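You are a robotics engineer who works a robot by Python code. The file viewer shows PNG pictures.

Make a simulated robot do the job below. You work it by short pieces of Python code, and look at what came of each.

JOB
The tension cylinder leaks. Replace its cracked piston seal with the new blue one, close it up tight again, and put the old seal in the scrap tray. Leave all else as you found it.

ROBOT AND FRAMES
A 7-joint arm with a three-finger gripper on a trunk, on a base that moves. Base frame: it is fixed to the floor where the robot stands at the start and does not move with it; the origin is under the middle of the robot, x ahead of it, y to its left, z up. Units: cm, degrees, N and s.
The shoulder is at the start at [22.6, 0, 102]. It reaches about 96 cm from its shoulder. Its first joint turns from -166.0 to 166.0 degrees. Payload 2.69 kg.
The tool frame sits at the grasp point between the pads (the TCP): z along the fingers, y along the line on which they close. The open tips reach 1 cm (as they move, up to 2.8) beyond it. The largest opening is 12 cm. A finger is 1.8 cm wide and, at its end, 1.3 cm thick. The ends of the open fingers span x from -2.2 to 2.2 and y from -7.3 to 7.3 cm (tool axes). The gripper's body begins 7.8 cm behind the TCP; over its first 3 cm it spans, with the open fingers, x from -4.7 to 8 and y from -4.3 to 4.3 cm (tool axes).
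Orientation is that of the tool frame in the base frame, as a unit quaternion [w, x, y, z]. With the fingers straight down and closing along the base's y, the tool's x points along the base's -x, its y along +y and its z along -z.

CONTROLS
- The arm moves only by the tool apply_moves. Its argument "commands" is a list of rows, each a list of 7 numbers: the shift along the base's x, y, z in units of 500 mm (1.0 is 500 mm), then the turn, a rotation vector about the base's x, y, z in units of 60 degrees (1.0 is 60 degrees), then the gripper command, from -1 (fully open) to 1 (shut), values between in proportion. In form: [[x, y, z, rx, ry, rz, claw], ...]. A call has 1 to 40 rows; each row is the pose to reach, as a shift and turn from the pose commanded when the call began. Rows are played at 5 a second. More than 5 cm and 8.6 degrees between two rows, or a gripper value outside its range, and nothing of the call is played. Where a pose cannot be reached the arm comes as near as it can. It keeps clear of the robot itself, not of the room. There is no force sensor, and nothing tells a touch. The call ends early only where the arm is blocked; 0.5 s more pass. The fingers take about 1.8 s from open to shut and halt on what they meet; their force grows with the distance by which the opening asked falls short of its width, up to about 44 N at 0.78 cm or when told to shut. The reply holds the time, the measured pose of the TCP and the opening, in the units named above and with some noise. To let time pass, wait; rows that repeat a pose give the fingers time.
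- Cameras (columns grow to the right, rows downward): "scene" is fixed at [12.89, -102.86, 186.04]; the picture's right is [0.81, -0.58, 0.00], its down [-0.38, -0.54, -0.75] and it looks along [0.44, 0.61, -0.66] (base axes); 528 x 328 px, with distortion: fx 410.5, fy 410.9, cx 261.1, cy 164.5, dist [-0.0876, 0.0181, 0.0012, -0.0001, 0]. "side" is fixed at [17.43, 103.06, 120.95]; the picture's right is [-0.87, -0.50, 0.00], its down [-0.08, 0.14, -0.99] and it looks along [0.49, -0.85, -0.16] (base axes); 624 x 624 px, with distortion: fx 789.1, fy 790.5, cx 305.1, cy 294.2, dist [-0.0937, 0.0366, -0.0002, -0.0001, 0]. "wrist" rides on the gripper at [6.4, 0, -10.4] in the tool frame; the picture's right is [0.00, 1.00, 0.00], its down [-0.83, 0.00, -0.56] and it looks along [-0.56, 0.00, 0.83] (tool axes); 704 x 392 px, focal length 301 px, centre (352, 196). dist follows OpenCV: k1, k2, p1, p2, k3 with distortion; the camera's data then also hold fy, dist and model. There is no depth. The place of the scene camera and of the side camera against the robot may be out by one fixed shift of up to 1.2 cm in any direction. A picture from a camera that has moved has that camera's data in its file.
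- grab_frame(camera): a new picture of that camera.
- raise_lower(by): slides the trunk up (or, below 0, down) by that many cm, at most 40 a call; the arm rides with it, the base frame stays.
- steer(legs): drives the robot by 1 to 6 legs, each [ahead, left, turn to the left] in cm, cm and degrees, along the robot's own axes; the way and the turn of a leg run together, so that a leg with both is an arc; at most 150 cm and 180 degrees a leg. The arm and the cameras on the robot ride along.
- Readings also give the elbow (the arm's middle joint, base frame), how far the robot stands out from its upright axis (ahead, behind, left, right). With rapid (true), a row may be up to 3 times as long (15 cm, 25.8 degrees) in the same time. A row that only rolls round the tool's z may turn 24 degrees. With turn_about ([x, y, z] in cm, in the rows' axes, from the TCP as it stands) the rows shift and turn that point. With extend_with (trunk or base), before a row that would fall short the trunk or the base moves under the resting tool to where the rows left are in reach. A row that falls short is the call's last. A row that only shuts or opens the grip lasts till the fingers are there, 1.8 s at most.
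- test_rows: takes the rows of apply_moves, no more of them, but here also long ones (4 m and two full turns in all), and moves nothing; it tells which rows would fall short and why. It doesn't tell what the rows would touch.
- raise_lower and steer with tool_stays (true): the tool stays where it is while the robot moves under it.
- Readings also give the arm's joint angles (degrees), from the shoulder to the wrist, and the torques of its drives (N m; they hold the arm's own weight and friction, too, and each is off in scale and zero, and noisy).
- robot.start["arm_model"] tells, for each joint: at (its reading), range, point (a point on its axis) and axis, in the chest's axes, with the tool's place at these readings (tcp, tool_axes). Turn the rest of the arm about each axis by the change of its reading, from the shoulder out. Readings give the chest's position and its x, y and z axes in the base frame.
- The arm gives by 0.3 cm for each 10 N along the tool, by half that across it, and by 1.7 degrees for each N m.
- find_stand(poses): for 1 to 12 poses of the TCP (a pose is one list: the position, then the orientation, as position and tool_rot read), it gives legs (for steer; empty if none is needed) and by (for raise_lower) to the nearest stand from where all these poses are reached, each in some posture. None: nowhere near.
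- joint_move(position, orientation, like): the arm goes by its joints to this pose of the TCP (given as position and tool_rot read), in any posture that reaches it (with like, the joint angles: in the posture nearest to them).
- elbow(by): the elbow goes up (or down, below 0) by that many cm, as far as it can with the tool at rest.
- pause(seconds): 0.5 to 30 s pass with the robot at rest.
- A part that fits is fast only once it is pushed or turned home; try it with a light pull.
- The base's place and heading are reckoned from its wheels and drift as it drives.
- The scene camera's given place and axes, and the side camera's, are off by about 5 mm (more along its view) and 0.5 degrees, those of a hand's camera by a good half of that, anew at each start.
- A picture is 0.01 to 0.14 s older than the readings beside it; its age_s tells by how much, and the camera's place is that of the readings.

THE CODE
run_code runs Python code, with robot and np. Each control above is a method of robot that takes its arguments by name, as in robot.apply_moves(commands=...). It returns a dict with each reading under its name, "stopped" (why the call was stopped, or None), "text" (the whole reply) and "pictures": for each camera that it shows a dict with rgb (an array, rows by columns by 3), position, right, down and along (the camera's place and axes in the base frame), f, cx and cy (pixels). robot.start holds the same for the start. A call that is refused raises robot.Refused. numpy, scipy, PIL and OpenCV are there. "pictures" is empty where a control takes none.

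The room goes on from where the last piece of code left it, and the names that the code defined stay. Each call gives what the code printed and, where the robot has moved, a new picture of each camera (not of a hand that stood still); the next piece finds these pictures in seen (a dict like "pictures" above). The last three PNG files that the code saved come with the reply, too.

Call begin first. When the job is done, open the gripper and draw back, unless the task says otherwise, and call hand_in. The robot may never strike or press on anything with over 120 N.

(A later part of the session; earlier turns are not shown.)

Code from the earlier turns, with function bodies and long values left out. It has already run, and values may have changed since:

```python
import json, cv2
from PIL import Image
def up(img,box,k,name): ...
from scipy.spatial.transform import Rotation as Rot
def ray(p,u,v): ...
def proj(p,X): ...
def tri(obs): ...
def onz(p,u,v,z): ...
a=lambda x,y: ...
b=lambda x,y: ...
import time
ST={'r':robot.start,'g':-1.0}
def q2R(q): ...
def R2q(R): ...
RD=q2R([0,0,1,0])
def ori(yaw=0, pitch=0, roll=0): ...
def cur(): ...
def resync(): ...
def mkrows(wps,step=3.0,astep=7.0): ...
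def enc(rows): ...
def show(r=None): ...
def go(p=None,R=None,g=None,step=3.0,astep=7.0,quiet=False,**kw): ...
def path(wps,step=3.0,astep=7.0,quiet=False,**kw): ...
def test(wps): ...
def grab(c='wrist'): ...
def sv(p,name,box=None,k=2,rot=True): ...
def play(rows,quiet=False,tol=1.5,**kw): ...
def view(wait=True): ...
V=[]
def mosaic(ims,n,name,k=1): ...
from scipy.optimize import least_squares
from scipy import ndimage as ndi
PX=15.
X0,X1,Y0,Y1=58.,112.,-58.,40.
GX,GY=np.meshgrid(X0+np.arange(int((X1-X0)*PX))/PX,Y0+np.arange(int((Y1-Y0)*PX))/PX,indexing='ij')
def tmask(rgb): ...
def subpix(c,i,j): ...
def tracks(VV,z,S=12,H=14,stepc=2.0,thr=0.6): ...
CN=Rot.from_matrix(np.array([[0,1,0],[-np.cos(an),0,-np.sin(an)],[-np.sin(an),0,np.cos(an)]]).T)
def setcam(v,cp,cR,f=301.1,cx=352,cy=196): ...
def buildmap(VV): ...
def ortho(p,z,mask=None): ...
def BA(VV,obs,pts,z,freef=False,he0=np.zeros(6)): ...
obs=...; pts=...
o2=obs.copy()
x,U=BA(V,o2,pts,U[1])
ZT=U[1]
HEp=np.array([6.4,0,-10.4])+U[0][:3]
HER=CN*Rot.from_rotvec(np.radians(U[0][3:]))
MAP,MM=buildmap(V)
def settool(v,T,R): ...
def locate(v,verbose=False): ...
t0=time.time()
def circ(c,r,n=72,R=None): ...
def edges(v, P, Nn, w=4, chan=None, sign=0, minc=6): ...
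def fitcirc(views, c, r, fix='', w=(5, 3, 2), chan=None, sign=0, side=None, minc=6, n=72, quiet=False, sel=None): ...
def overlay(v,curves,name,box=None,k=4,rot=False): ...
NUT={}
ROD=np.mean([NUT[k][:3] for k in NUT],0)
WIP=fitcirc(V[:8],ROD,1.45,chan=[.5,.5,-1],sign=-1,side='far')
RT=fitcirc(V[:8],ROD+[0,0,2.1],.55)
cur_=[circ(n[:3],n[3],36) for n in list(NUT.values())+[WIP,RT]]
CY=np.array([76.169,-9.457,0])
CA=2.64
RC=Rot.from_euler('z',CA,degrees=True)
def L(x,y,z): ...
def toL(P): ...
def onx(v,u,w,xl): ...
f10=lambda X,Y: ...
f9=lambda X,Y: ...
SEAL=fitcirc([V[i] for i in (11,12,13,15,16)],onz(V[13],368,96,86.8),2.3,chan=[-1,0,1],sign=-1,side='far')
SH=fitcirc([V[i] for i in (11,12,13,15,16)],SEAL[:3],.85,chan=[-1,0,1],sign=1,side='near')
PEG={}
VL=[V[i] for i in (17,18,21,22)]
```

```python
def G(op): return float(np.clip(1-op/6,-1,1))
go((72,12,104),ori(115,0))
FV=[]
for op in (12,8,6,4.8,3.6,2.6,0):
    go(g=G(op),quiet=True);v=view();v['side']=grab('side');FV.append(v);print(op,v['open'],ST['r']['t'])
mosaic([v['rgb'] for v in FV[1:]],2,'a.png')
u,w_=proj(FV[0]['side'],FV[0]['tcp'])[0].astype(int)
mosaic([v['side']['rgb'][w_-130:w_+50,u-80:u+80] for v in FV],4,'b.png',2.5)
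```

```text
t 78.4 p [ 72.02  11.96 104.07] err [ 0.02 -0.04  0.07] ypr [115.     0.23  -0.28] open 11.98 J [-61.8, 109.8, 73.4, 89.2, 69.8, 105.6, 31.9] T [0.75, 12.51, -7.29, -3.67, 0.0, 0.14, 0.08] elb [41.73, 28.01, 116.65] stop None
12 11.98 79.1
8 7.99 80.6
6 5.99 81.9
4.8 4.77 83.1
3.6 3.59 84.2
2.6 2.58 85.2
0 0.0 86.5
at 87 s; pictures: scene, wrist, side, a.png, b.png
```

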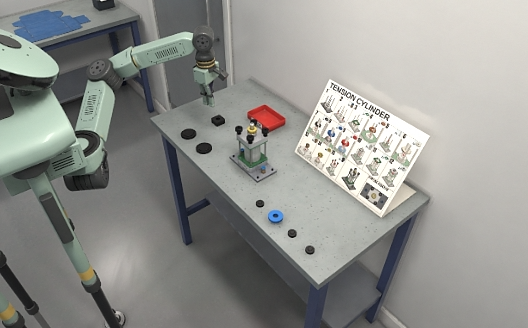

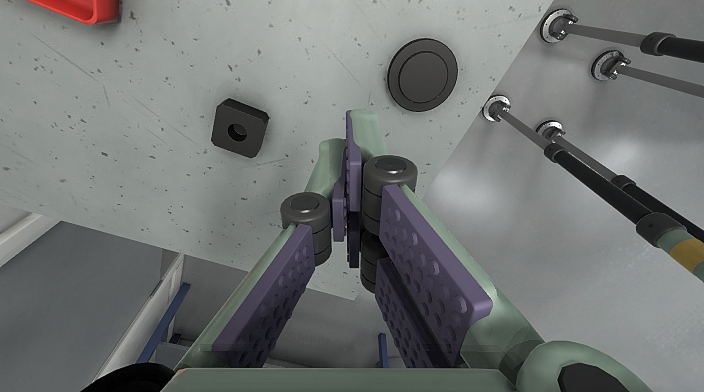

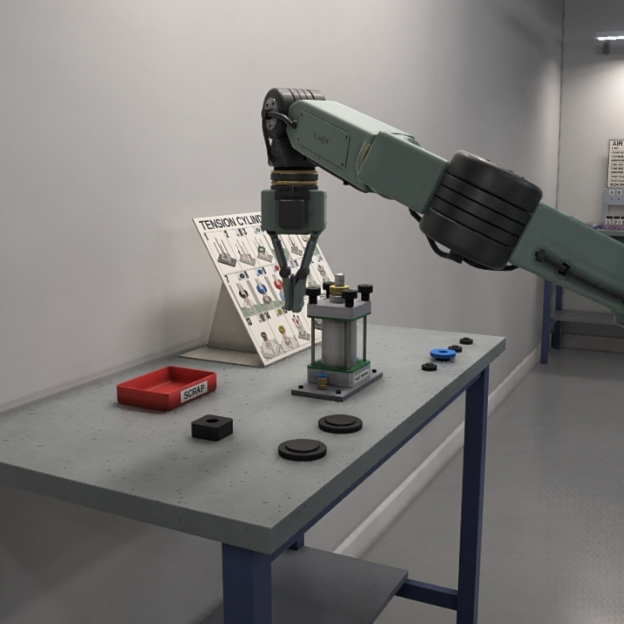

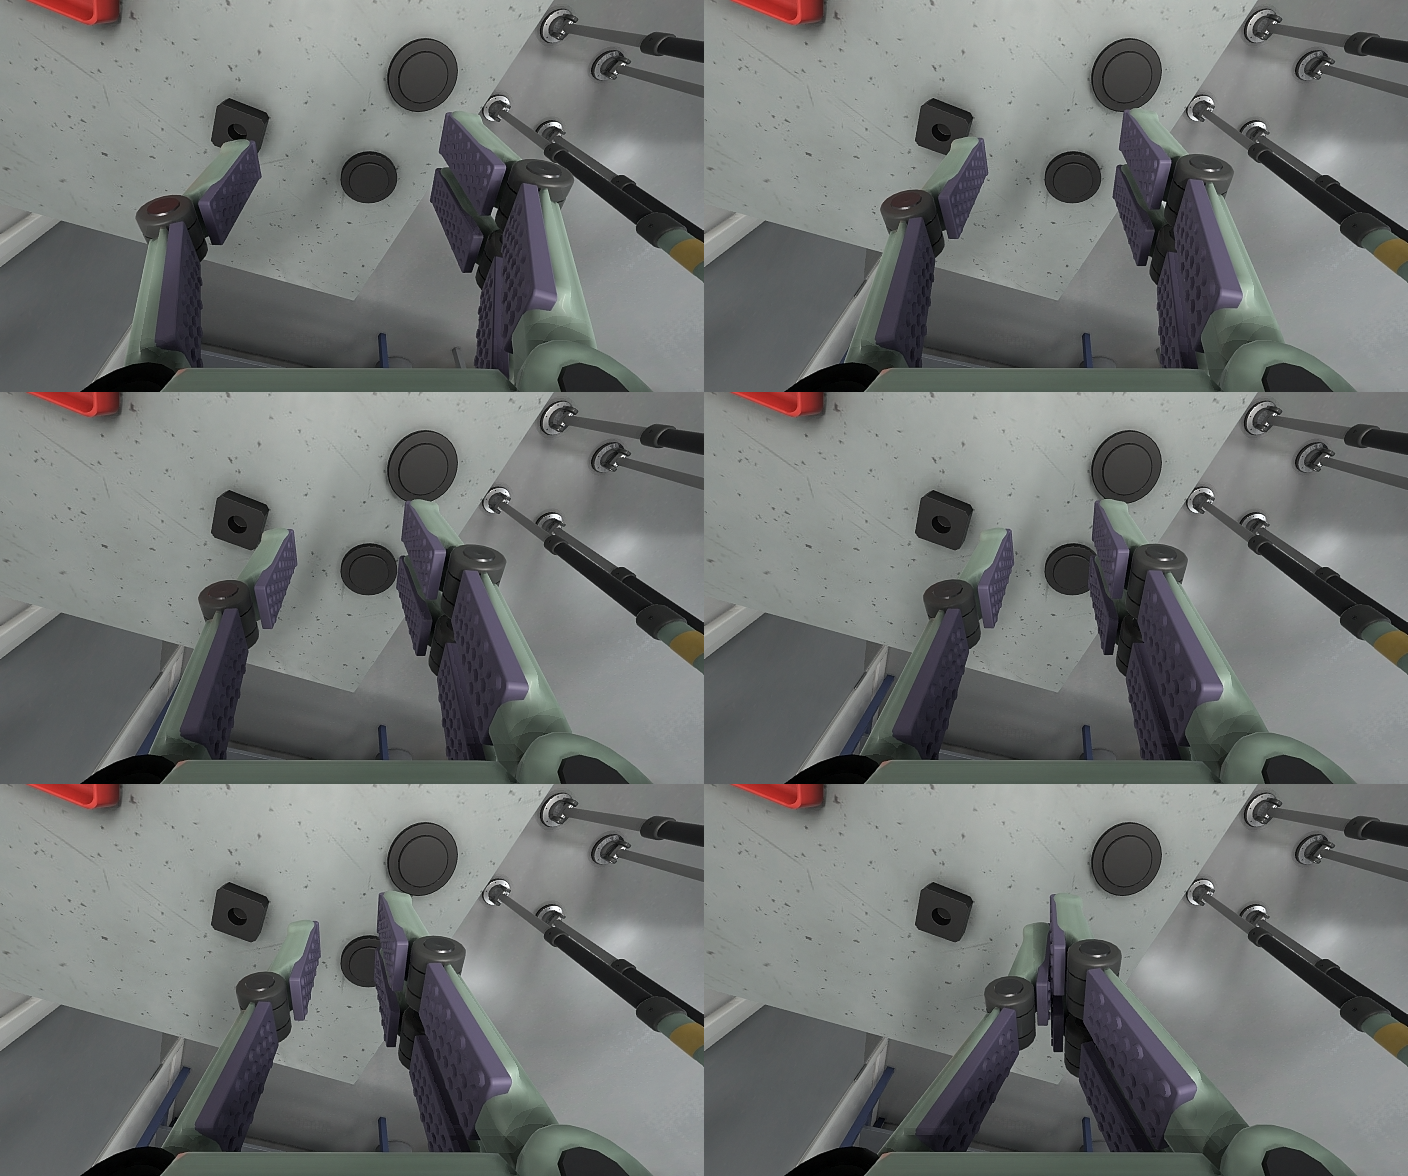

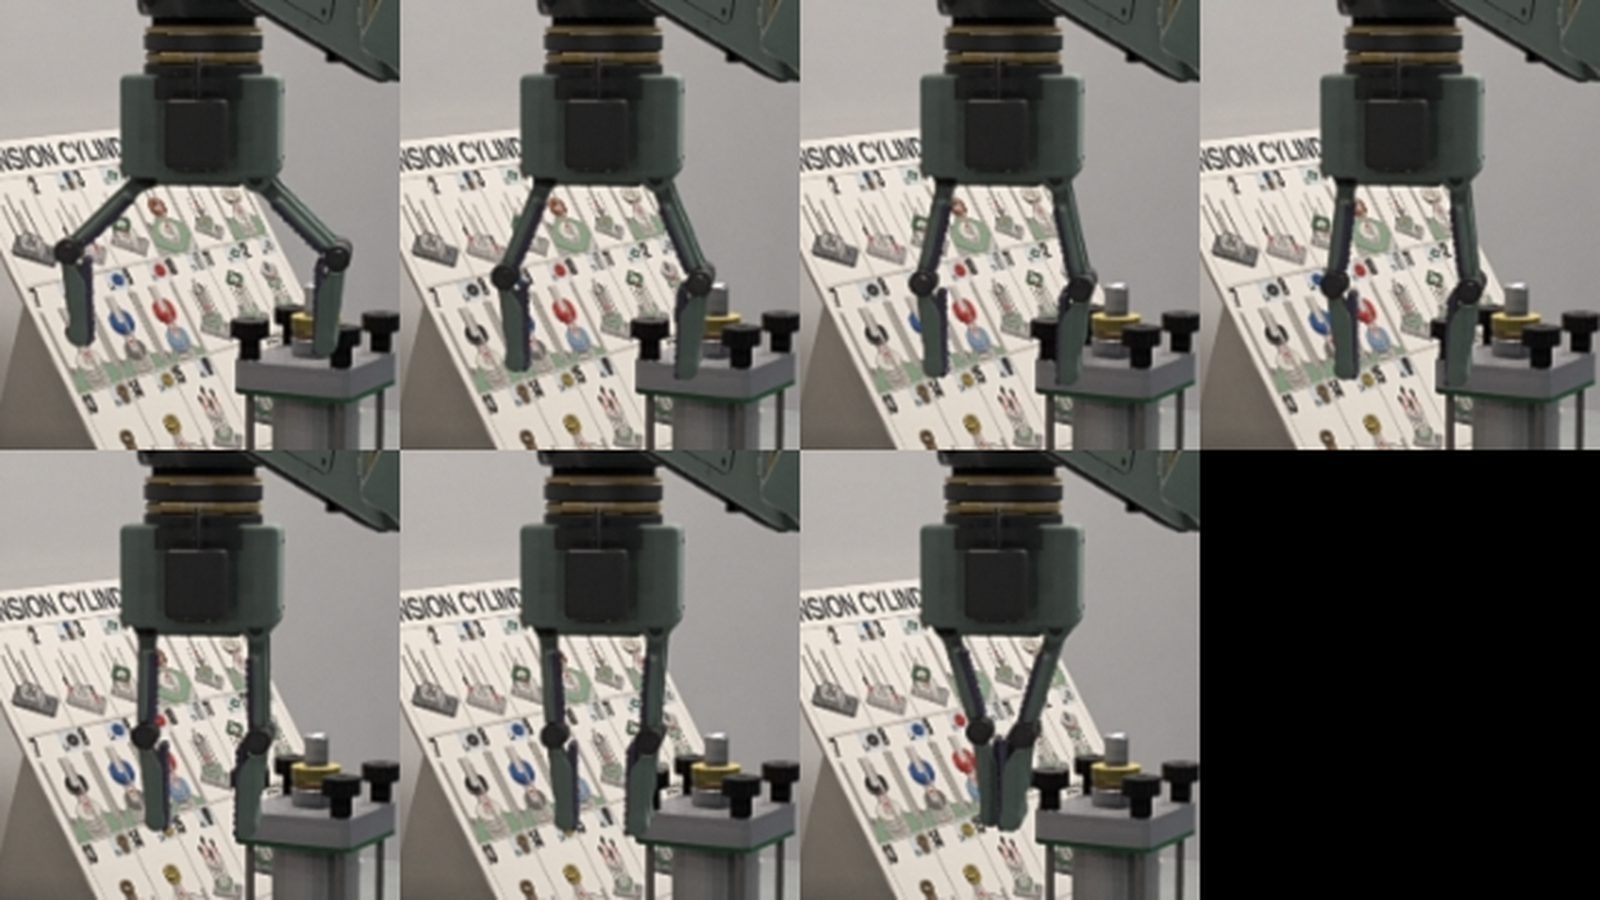

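```python
MT=HER.as_matrix();TC=dict(position=HEp,right=MT[:,0],down=MT[:,1],along=MT[:,2],f=301.1,cx=351.5,cy=195.5)
def tv(v): return dict(TC,rgb=v['rgb'])
def seg(a,b_,n=12): return np.linspace(a,b_,n)
def padcurves(op,zt):
    h=op/2;C=[]
    for (x0,x1,y) in ((-.9,.9,-h),(.4,2.2,h),(-2.2,-.4,h)):
        C+=[seg((x0,y,zt),(x1,y,zt)),seg((x0,y,zt),(x0,y,zt-4.4),24),seg((x1,y,zt),(x1,y,zt-4.4),24)]
    return C
overlay(tv(FV[0]),padcurves(12,1.0),'a.png',(80,100,630,320),3)
overlay(tv(FV[1]),padcurves(8,2.3),'b.png',(170,90,530,290),4)
overlay(tv(FV[5]),padcurves(2.6,2.8),'c.png',(240,90,460,290),6)
```

```text
at 87 s; pictures: a.png, b.png, c.png
```

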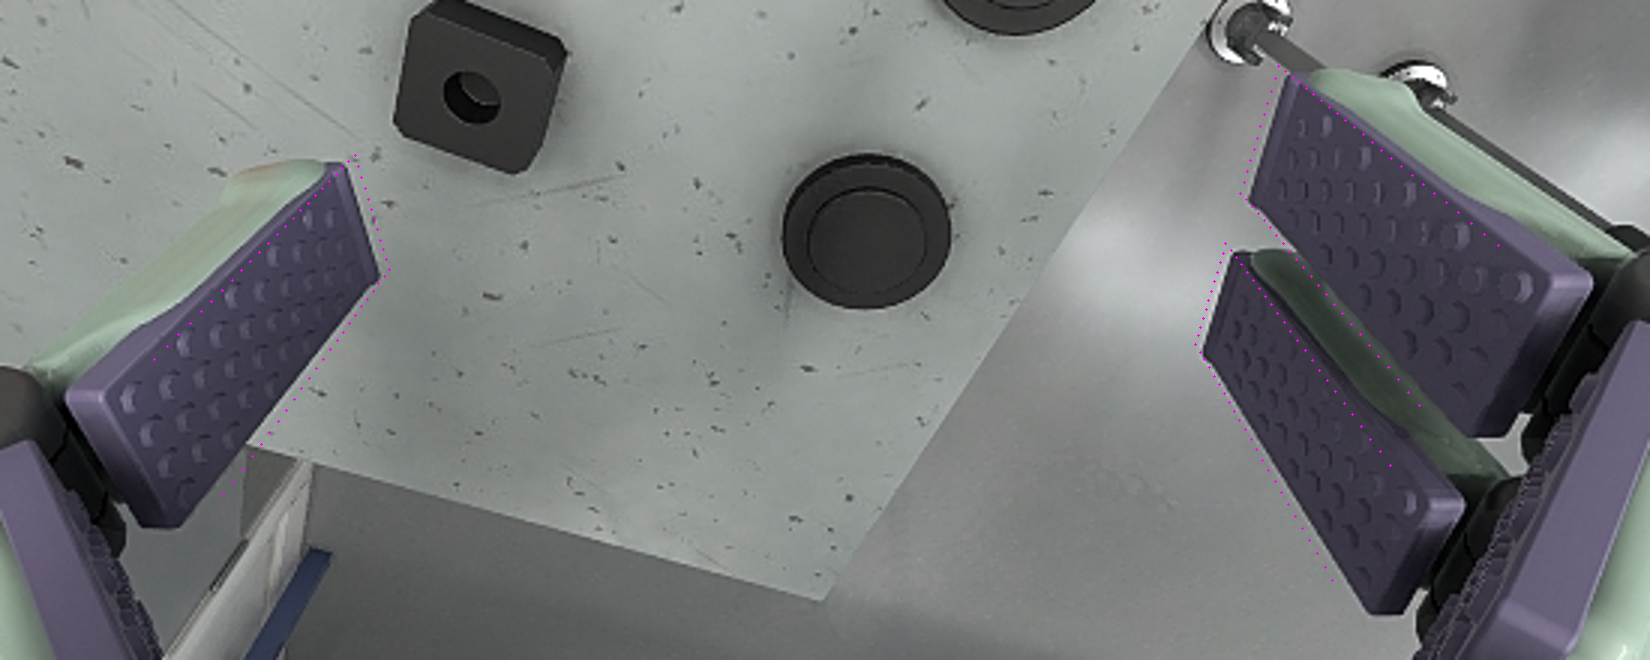

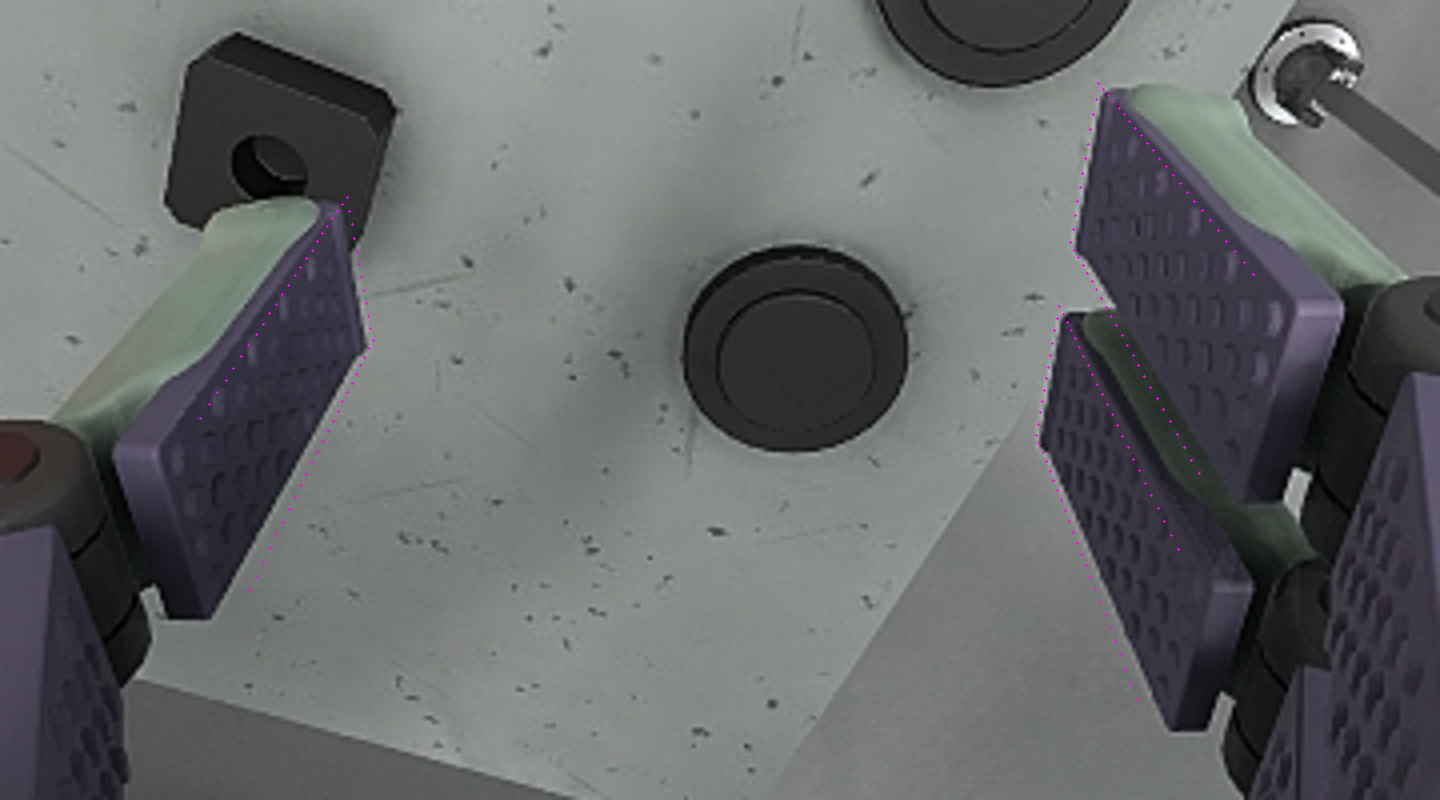

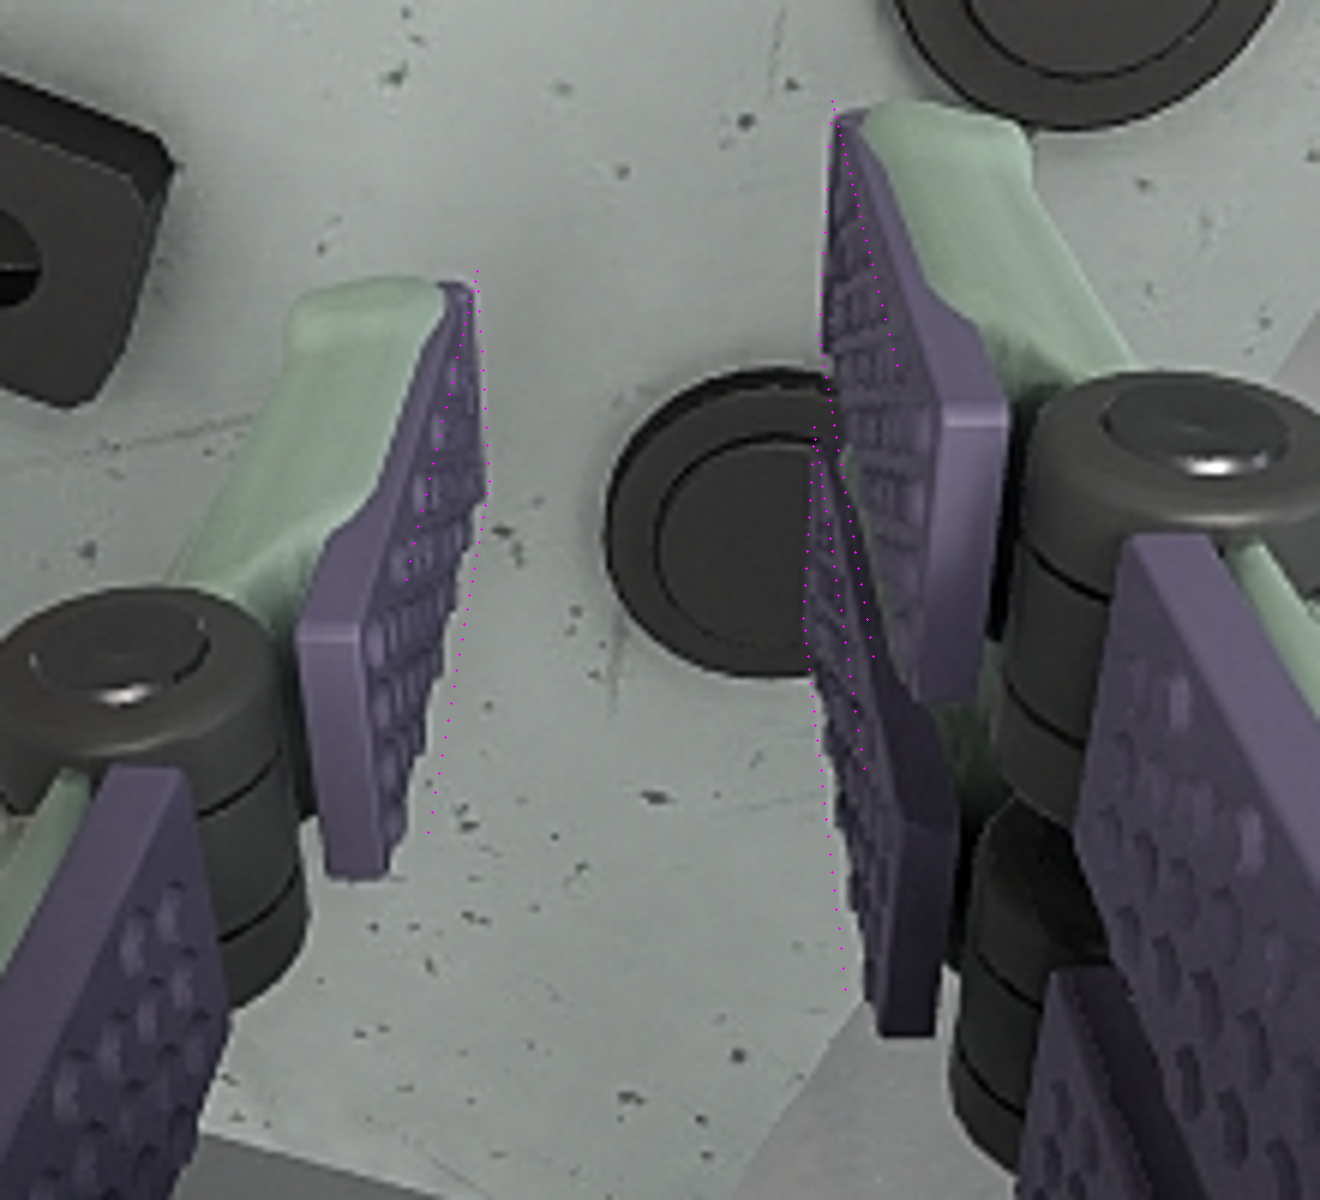

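```python
def look(): return locate(view())
def perr(v,p,R): return np.array(p)-v['tp'],np.degrees((R*v['tR'].inv()).as_rotvec())
def servo(p,R,n=4,tol=0.025,atol=0.15,gain=1.0,verbose=True,axes=(1,1,1)):
    p=np.array(p,float)
    for i in range(n+1):
        v=look();e,a=perr(v,p,R);e=e*np.array(axes)
        if verbose: print('  servo',i,e.round(3).tolist(),a.round(2).tolist(),v['n'])
        if (np.abs(e[:2]).max()<tol and abs(e[2])<2*tol and np.abs(a).max()<atol) or i==n or v['n']<15: break
        go(ST['p']+gain*e,Rot.from_rotvec(np.radians(a*gain))*ST['R'],quiet=True)
    return v
def rel(d,g=None,**kw): return go(ST['p']+np.array(d,float),None,g,**kw)
def grip(op,hold=3):
    r=play([(ST['p'],ST['R'],G(op))]*hold,quiet=True);return r['opening']
NXY={k:L(*xy,0)[:2] for k,xy in dict(A=(-3.2,-3.2),B=(-3.2,3.2),C=(3.2,-3.2),D=(3.2,3.2)).items()}
path([((72,12,109),ori(100),G(4)),((*NXY['A'],109),ori(37.6),G(4))])
go((*NXY['A'],105.3),ori(37.6),step=1.5)
v=servo((*NXY['A'],105.3),ori(37.6))
overlay(v,[circ(n[:3],n[3],36) for n in list(NUT.values())+[WIP,RT]],'a.png',(200,40,500,300),4)
```

```text
t 89.4 p [ 73.02 -12.87 108.96] err [-0.1  -0.07 -0.04] ypr [37.56  0.   -0.36] open 4.0 J [-29.6, 111.6, 70.0, 80.3, 70.5, 111.8, 83.9] T [-0.5, 12.64, -6.9, -3.17, 0.0, -0.01, 0.0] elb [53.02, 13.26, 117.9] stop None
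t 90.3 p [ 73.09 -12.95 105.22] err [-0.03 -0.15 -0.08] ypr [37.81  0.11 -0.33] open 4.0 J [-31.2, 108.6, 71.5, 84.9, 72.1, 108.7, 82.4] T [-0.08, 13.79, -7.53, -3.42, -0.05, 0.01, 0.02] elb [53.14, 14.65, 116.12] stop None
  servo 0 [0.051, 0.155, 0.014] [0.34, 0.22, -0.13] 259
  servo 1 [0.012, -0.067, 0.011] [0.05, -0.18, -0.13] 255
  servo 2 [-0.076, -0.007, 0.014] [0.05, -0.2, 0.37] 258
  servo 3 [0.066, 0.021, -0.082] [-0.35, 0.12, -0.15] 251
  servo 4 [0.003, 0.013, 0.022] [0.34, 0.2, -0.14] 255
at 95 s; pictures: scene, wrist, side, a.png
```

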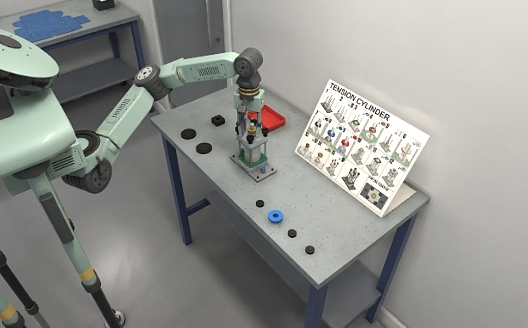

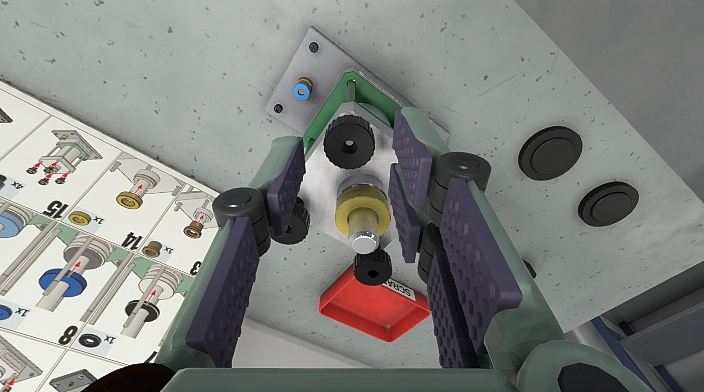

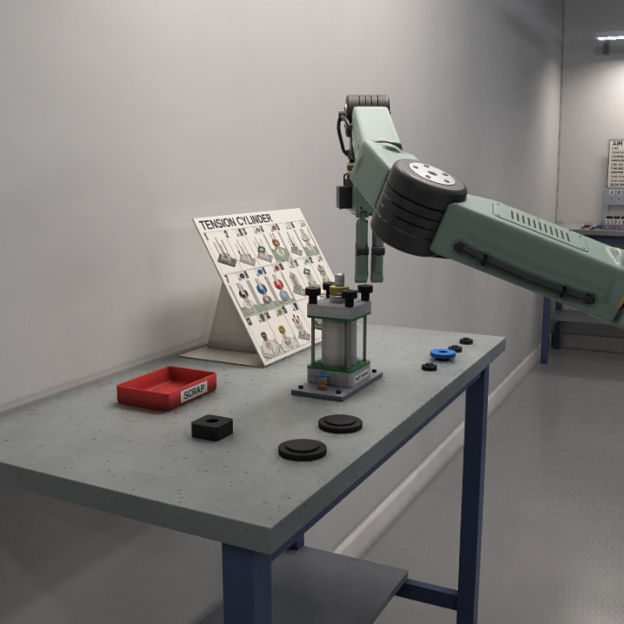

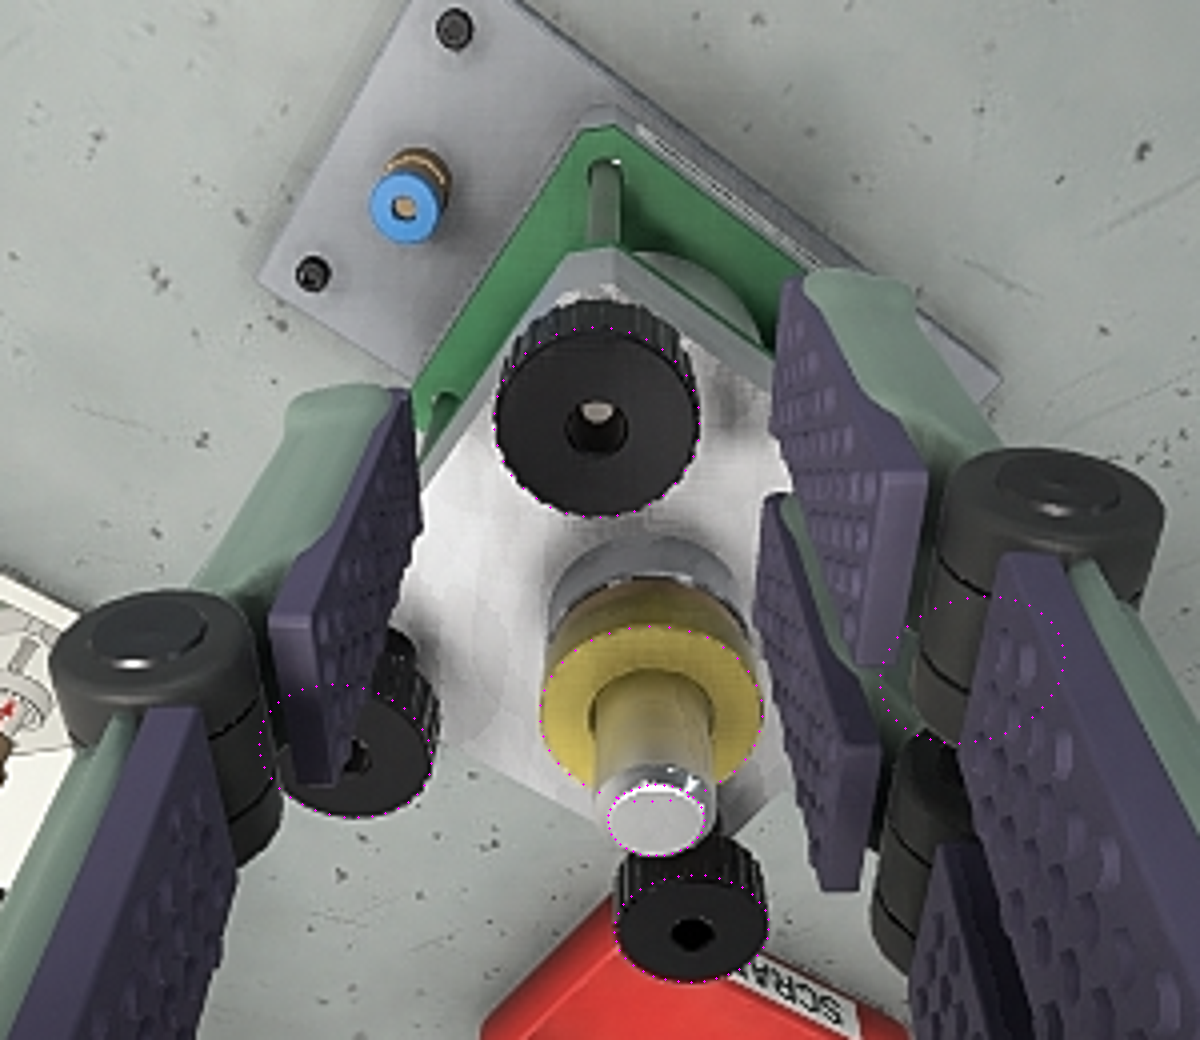

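```python
def servo(p,R,n=4,tol=0.03,atol=0.4,gain=0.8,verbose=True,axes=(1,1,1),ztol=None):
    p=np.array(p,float);ztol=ztol or 2*tol
    for i in range(n+1):
        v=look();e,a=perr(v,p,R);e=e*np.array(axes)
        done=(np.hypot(*e[:2])<tol and abs(e[2])<ztol and np.abs(a).max()<atol) or i==n or v['n']<15
        if verbose==2 or (verbose and done): print('  servo',i,e.round(3).tolist(),a.round(2).tolist(),v['n'])
        if done: break
        go(ST['p']+gain*e,Rot.from_rotvec(np.radians(a*(0.6 if np.abs(a).max()>atol else 0)))*ST['R'],quiet=True)
    return v
grip(3.6)
rel((0,0,-2.05),step=0.7)
v=servo((*NXY['A'],103.25),ori(37.6),verbose=2,tol=.05)
print(grip(0,5));v=look();print(perr(v,(*NXY['A'],103.25),ori(37.6)),v['T'])
overlay(v,[circ(n[:3],n[3],36) for n in [NUT['A'],WIP,RT]],'a.png',(230,60,480,300),4)
```

```text
t 96.9 p [ 73.19 -12.71 103.14] err [ 0.02 -0.01 -0.07] ypr [37.7   0.04 -0.47] open 3.58 J [-32.8, 109.4, 75.1, 87.1, 70.7, 104.7, 82.8] T [-0.01, 13.05, -7.05, -3.32, -0.04, -0.03, 0.08] elb [52.95, 15.06, 116.33] stop None
  servo 0 [-0.039, -0.025, 0.016] [0.34, 0.21, -0.14] 246
2.29
(array([-0.04, -0.01,  0.02]), array([ 0.37,  0.27, -0.17])) [-0.06 13.34 -7.91 -3.39  0.01  0.17  0.11]
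at 100 s; pictures: scene, wrist, side, a.png
```

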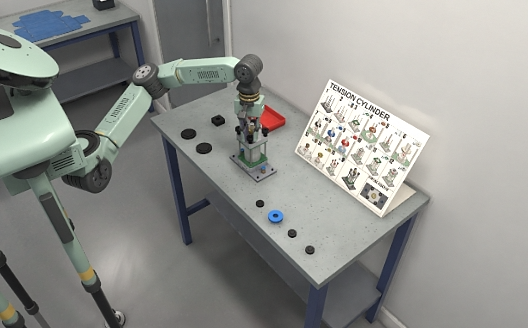

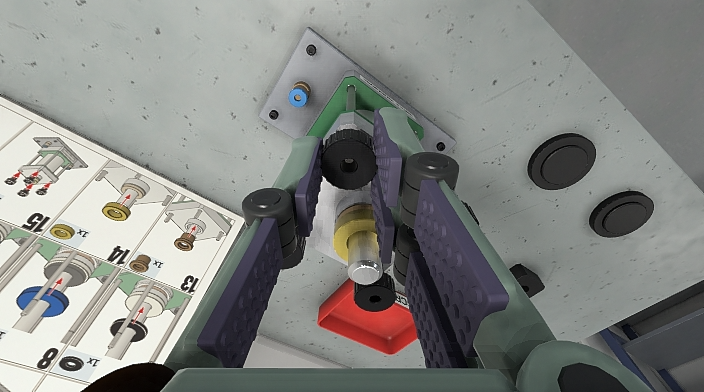

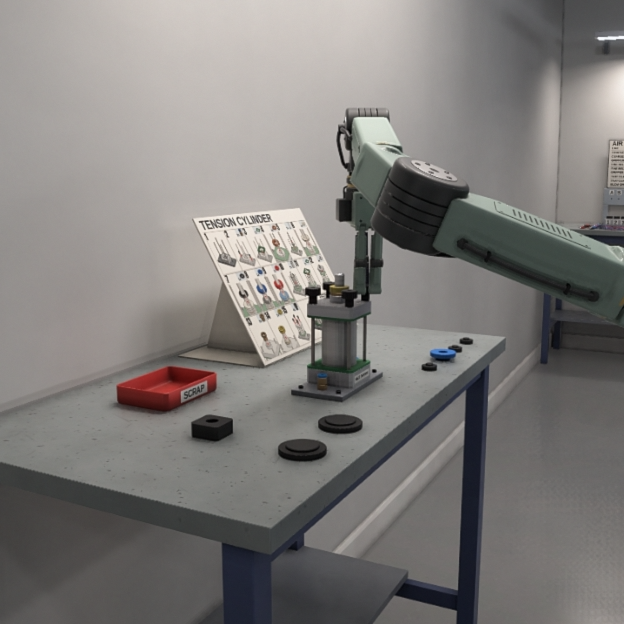

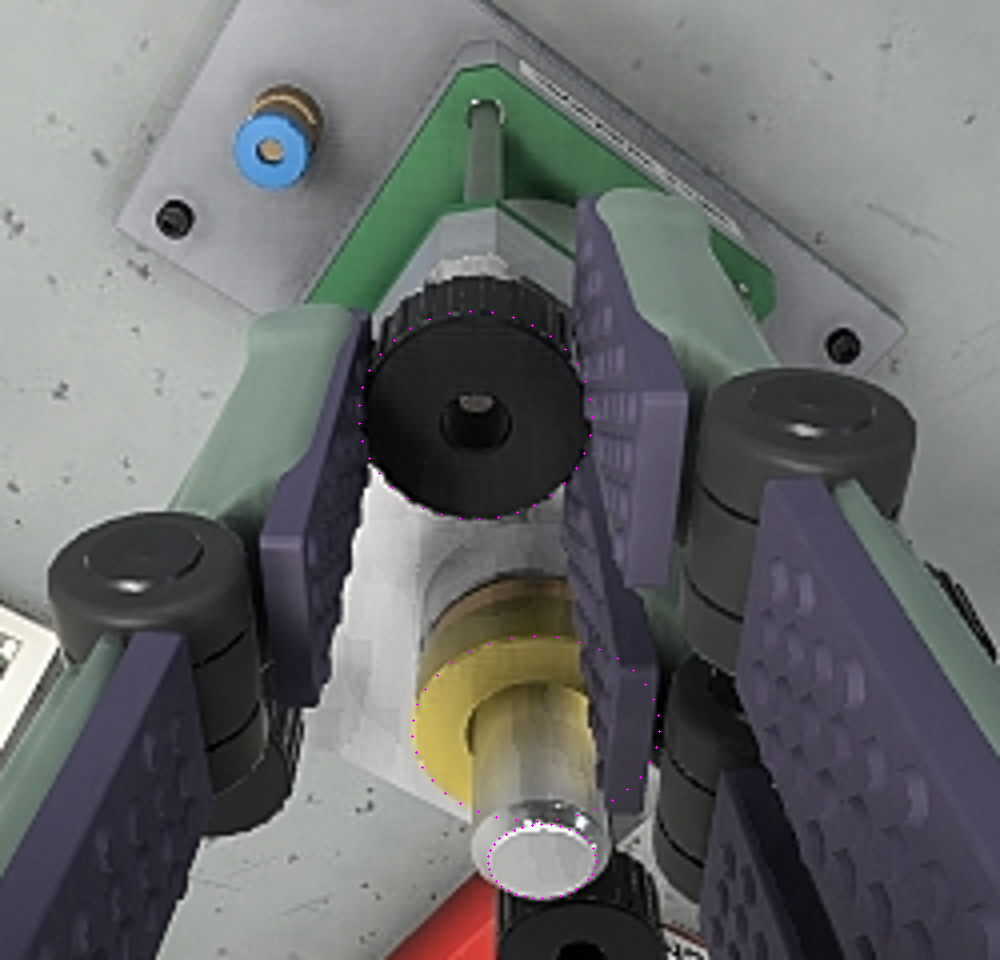

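```python
def turn(d,dz=0,astep=7,quiet=True):
    n=int(np.ceil(abs(d)/80));p0=ST['p'].copy();R0=ST['R']
    return path([(p0+[0,0,dz*i/n],Rot.from_euler('z',d*i/n,degrees=True)*R0,ST['g']) for i in range(1,n+1)],astep=astep,quiet=quiet)
def yawof(R): return (R*RD.inv()).as_euler('ZYX',degrees=True)
def nutfit(v,k,z0=101.67,fix='r',**kw):
    return fitcirc([v],[*NXY[k],z0],1.262,fix=fix,sign=1,side='far',w=(3,2),quiet=True,**kw)
def st(v): print('tp',v['tp'].round(2),'cmd',v['cp'].round(2),'ypr',yawof(v['tR']),'cyaw %.1f'%yawof(v['cR'])[0],'T',v['T'],'op',v['open'])
NV=[v];st(v);print(nutfit(v,'A',fix='xyr'))
for d in (5,15,30,50,50,50):
    turn(d,astep=5);v=look();NV.append(v);st(v);print(nutfit(v,'A',fix='xyr'))
mosaic([overlay(v,[circ(NUT['A'][:3],1.262,24)],None,(280,100,420,230),4) for v in NV[1:]],3,'a.png')
```

```text
tp [ 73.16 -12.79 103.23] cmd [ 73.17 -12.7  103.21] ypr [37.77  0.01 -0.46] cyaw 37.6 T [-0.06 13.34 -7.91 -3.39  0.01  0.17  0.11] op 2.29
[ 73.12 -12.8  101.68   1.26]
tp [ 73.17 -12.82 103.23] cmd [ 73.17 -12.7  103.21] ypr [42.42  0.08 -0.12] cyaw 42.6 T [ 0.09 13.27 -7.14 -3.48 -0.09  0.14  0.  ] op 2.29
[ 73.12 -12.8  101.67   1.26]
tp [ 73.16 -12.81 103.24] cmd [ 73.17 -12.7  103.21] ypr [57.71  0.07 -0.14] cyaw 57.6 T [-0.74 13.24 -6.51 -2.96 -0.29  0.95  0.05] op 2.29
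[ 73.12 -12.8  101.67   1.26]
tp [ 73.17 -12.79 103.24] cmd [ 73.17 -12.7  103.21] ypr [87.75  0.03 -0.1 ] cyaw 87.6 T [ 1.17 12.85 -7.43 -3.12 -0.55 -0.11  0.03] op 2.29
[ 73.12 -12.8  101.68   1.26]
tp [ 73.15 -12.76 103.25] cmd [ 73.17 -12.7  103.21] ypr [137.76  -0.08  -0.09] cyaw 137.6 T [-0.26 12.77 -7.31 -4.6   0.03 -0.08  0.09] op 2.29
[ 73.12 -12.8  101.68   1.26]
tp [ 73.12 -12.75 103.27] cmd [ 73.17 -12.7  103.21] ypr [-172.31   -0.03   -0.23] cyaw -172.4 T [ 0.44 13.3  -7.58 -5.36  0.17 -0.55  0.07] op 2.29
[ 73.12 -12.8  101.69   1.26]
tp [ 73.09 -12.77 103.28] cmd [ 73.17 -12.7  103.21] ypr [-122.52   -0.08   -0.24] cyaw -122.4 T [ 0.37 13.38 -7.23 -4.88  0.17 -0.62  0.06] op 2.29
[ 73.12 -12.8  101.71   1.26]
at 113 s; pictures: scene, wrist, side, a.png
```

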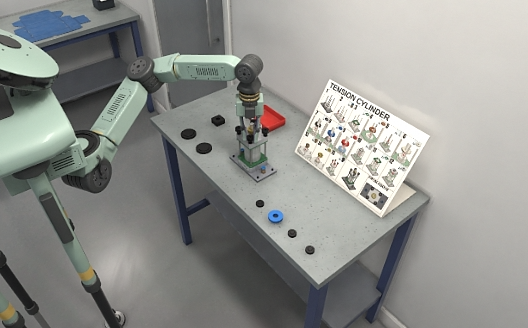

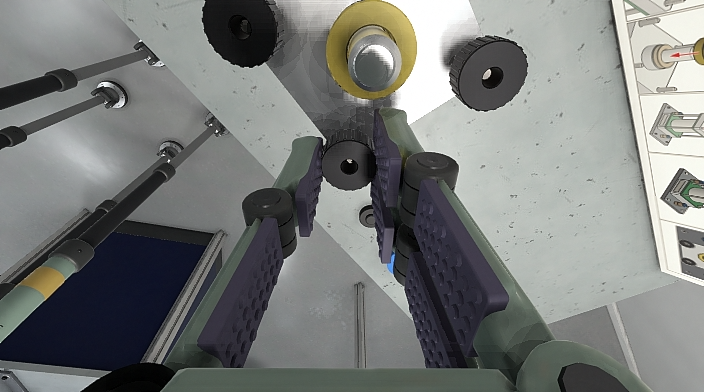

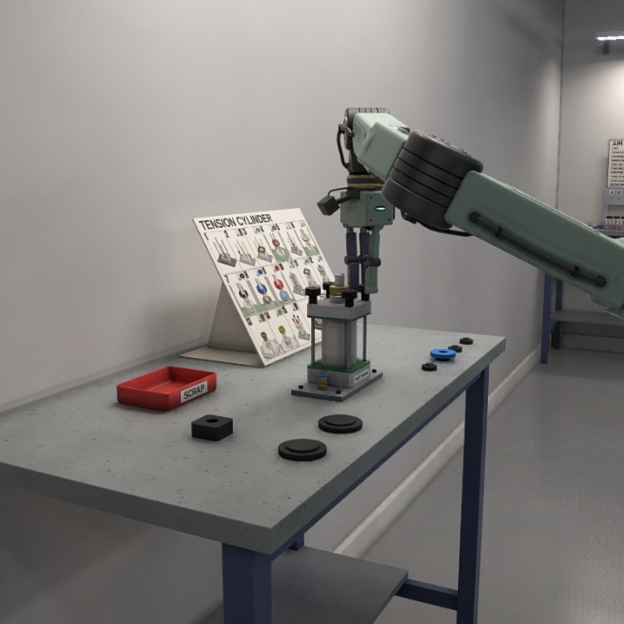

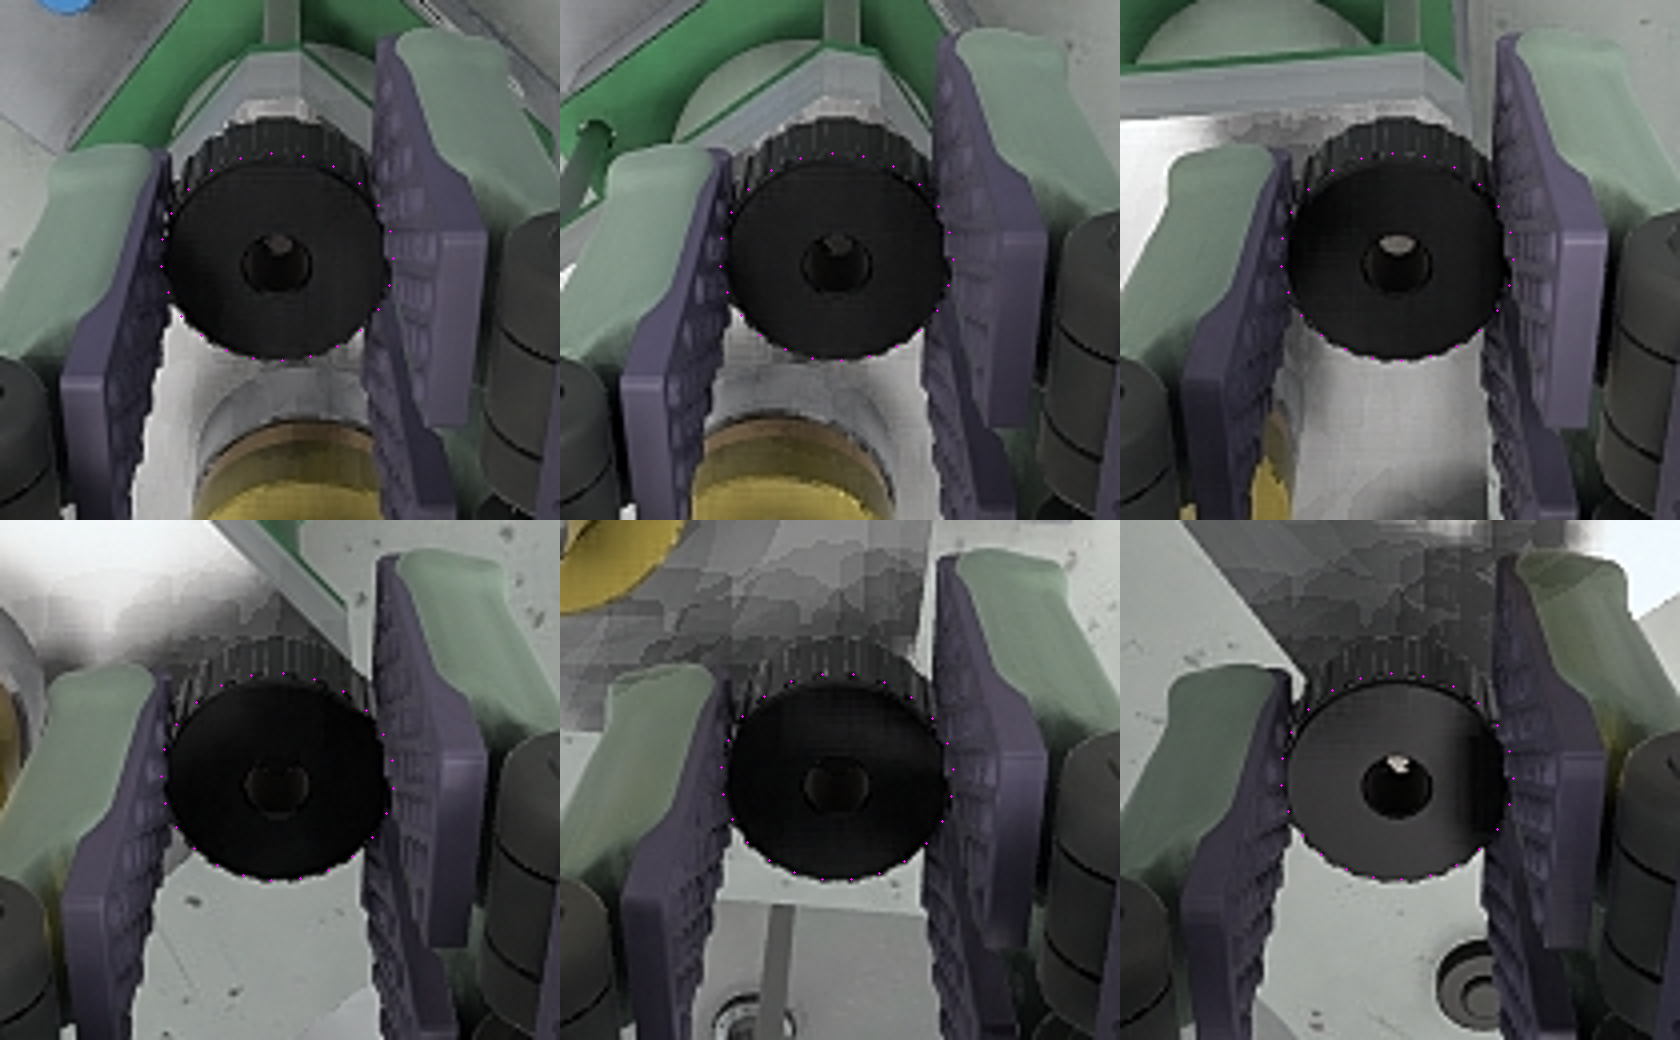

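```python
rel((0,0,.3),quiet=True);v=look();st(v);print(nutfit(v,'A',fix='xyr'))
rel((0,0,-.3),quiet=True);v=look();st(v);print(nutfit(v,'A',fix='xyr'))
```

```text
tp [ 73.08 -12.77 103.28] cmd [ 73.17 -12.7  103.51] ypr [-122.5    -0.08   -0.23] cyaw -122.4 T [-0.09 14.81 -8.99 -6.59  0.35 -0.65  0.04] op 2.29
[ 73.12 -12.8  101.72   1.26]
tp [ 73.09 -12.77 103.28] cmd [ 73.17 -12.7  103.21] ypr [-122.5    -0.12   -0.22] cyaw -122.4 T [-0.33 13.13 -7.18 -5.27  0.58 -0.55  0.1 ] op 2.29
[ 73.12 -12.8  101.71   1.26]
at 115 s; pictures: scene, wrist, side
```

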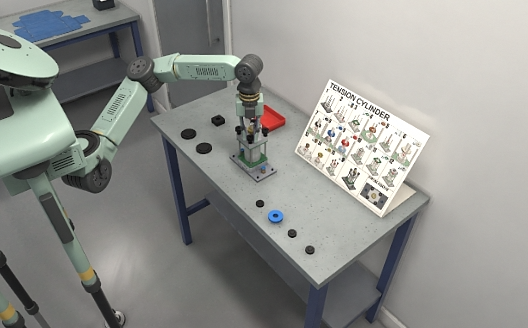

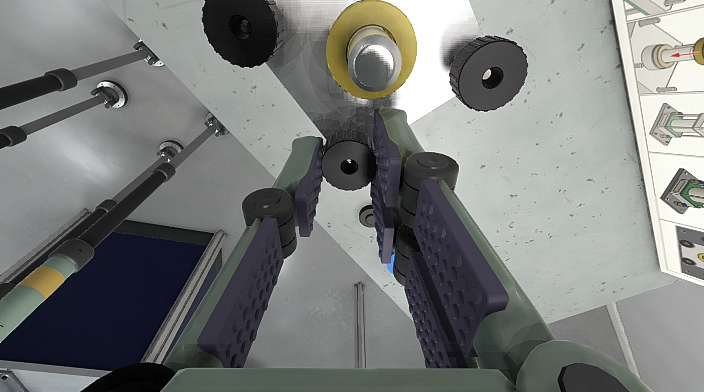

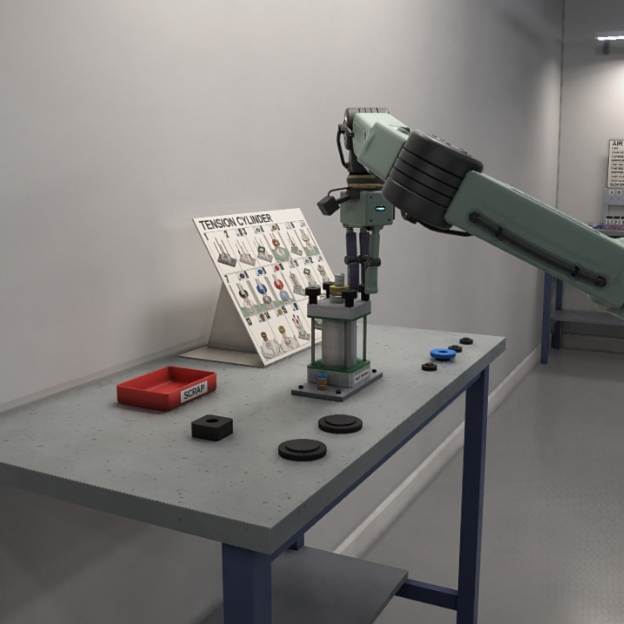

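```python
def regrip(k,psi,dback,z=103.25,op=3.5):
    grip(op,3);rel((0,0,105.3-z),quiet=True,step=1.0)
    turn(dback,astep=8.4)
    go((*NXY[k],105.3),ori(psi),quiet=True)
    go((*NXY[k],z),ori(psi),step=0.7,quiet=True)
    v=servo((*NXY[k],z),ori(psi),tol=.06,atol=.6,ztol=.08)
    o=grip(0,5);return o
def unscrew(k,total,stp=50,pre=0.25):
    v=look();z0=v['tp'][2];rel((0,0,pre),quiet=True);done=0
    while done<total-1e-6:
        d=min(stp,total-done);turn(d,astep=6);done+=d;v=look()
        print('  ',done,'dz %.3f'%(v['tp'][2]-z0),'nutz %.3f'%nutfit(v,k,fix='xyr',z0=v['tp'][2]-1.56)[2],'T',v['T'])
        if v['tp'][2]-z0>0.14: break
    rel((0,0,.3),quiet=True);v=look();dz=v['tp'][2]-z0;print('pull dz %.3f'%dz)
    if dz>0.25: return True,done
    rel((0,0,-.3-pre),quiet=True);return False,done
print(regrip('A',37.6,-200,103.28));print(unscrew('A',200))
```

```text
servo 1 [-0.045, 0.021, 0.037] [0.09, 0.07, 0.1] 246
2.34
   50 dz 0.015 nutz 101.732 T [ 1.17 14.97 -9.55 -6.42  0.53 -1.11  0.04]
   100 dz 0.031 nutz 101.744 T [ 0.15 15.21 -9.95 -6.77  0.48 -1.02  0.12]
   150 dz 0.051 nutz 101.739 T [ 0.58 14.86 -9.21 -5.77  0.44 -0.91  0.12]
   200 dz 0.063 nutz 101.756 T [-0.4  13.72 -7.93 -5.78  0.6   0.01  0.12]
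pull dz 0.060
(False, 200)
at 140 s; pictures: scene, wrist, side
```

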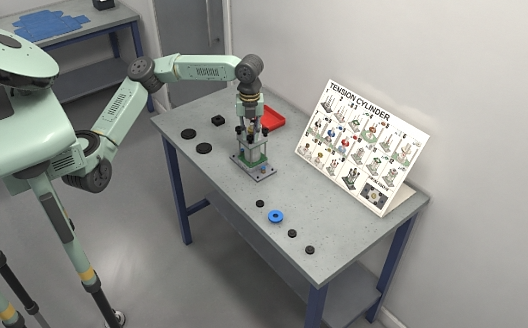

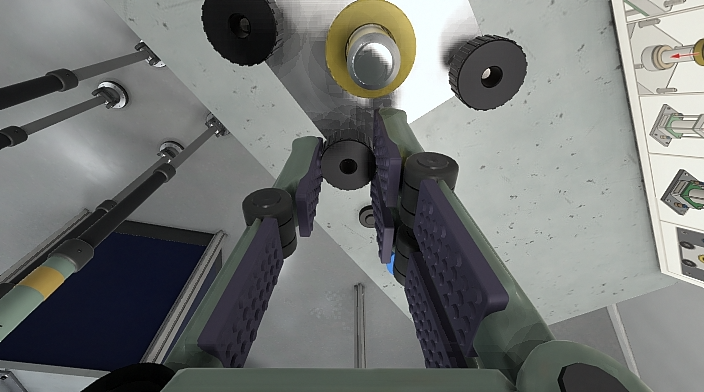

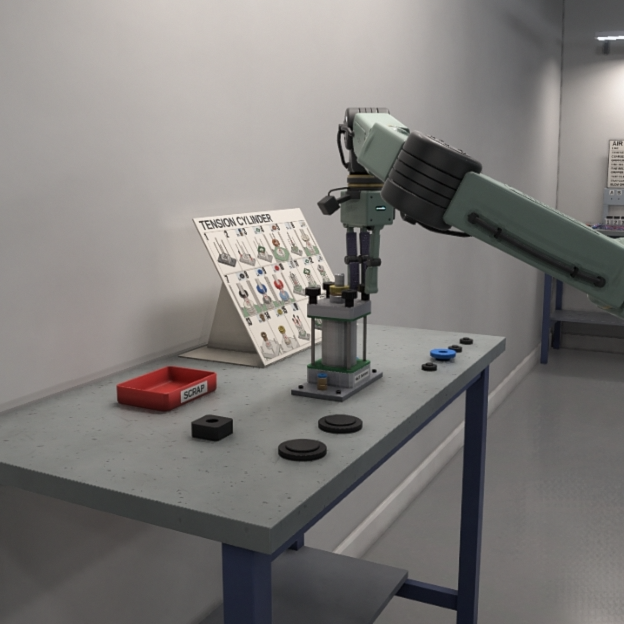

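```python
tot=400
for i in range(3):
    print(regrip('A',37.6,-200,103.33+.05*i));fr,d=unscrew('A',200);tot+=d
    if fr: break
print(fr,tot)
```

```text
servo 1 [0.015, 0.027, 0.047] [0.15, 0.03, -0.05] 247
2.31
   50 dz 0.017 nutz 101.785 T [ 0.88 15.55 -9.85 -5.72  0.29 -0.36  0.16]
   100 dz 0.025 nutz 101.800 T [ 1.55 14.55 -9.1  -4.91 -0.35 -0.36  0.06]
   150 dz 0.043 nutz 101.801 T [  1.49  15.5  -10.11  -6.52   0.01  -1.14   0.06]
   200 dz 0.054 nutz 101.823 T [  1.24  15.62 -10.09  -6.04   0.08  -1.19   0.11]
pull dz 0.056
  servo 2 [-0.003, -0.022, 0.057] [0.31, 0.17, 0.02] 247
2.31
   50 dz 0.018 nutz 101.841 T [ 0.95 15.18 -8.96 -5.87  0.49 -0.68  0.12]
   100 dz 0.031 nutz 101.855 T [ 0.54 15.09 -9.82 -6.63  0.36 -0.81  0.07]
   150 dz 0.051 nutz 101.849 T [-0.76 14.55 -8.54 -6.28  0.96 -0.64  0.07]
   200 dz 0.062 nutz 101.881 T [ 0.26 14.91 -9.43 -6.79  0.44 -0.7   0.13]
pull dz 0.065
  servo 1 [-0.013, 0.016, -0.005] [0.25, 0.05, -0.02] 248
2.31
   50 dz 0.017 nutz 101.897 T [ 0.03 14.67 -8.75 -5.2   0.17 -0.16  0.03]
   100 dz 0.029 nutz 101.898 T [ 1.39 14.61 -9.35 -5.91 -0.35 -0.51  0.  ]
   150 dz 0.046 nutz 101.908 T [ 1.04 14.63 -8.8  -6.79  0.24 -0.95  0.1 ]
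   200 dz 0.061 nutz 101.930 T [ 0.8  14.47 -9.57 -5.68  0.29 -0.89  0.07]
pull dz 0.066
False 1000
at 216 s; pictures: scene, wrist, side
```

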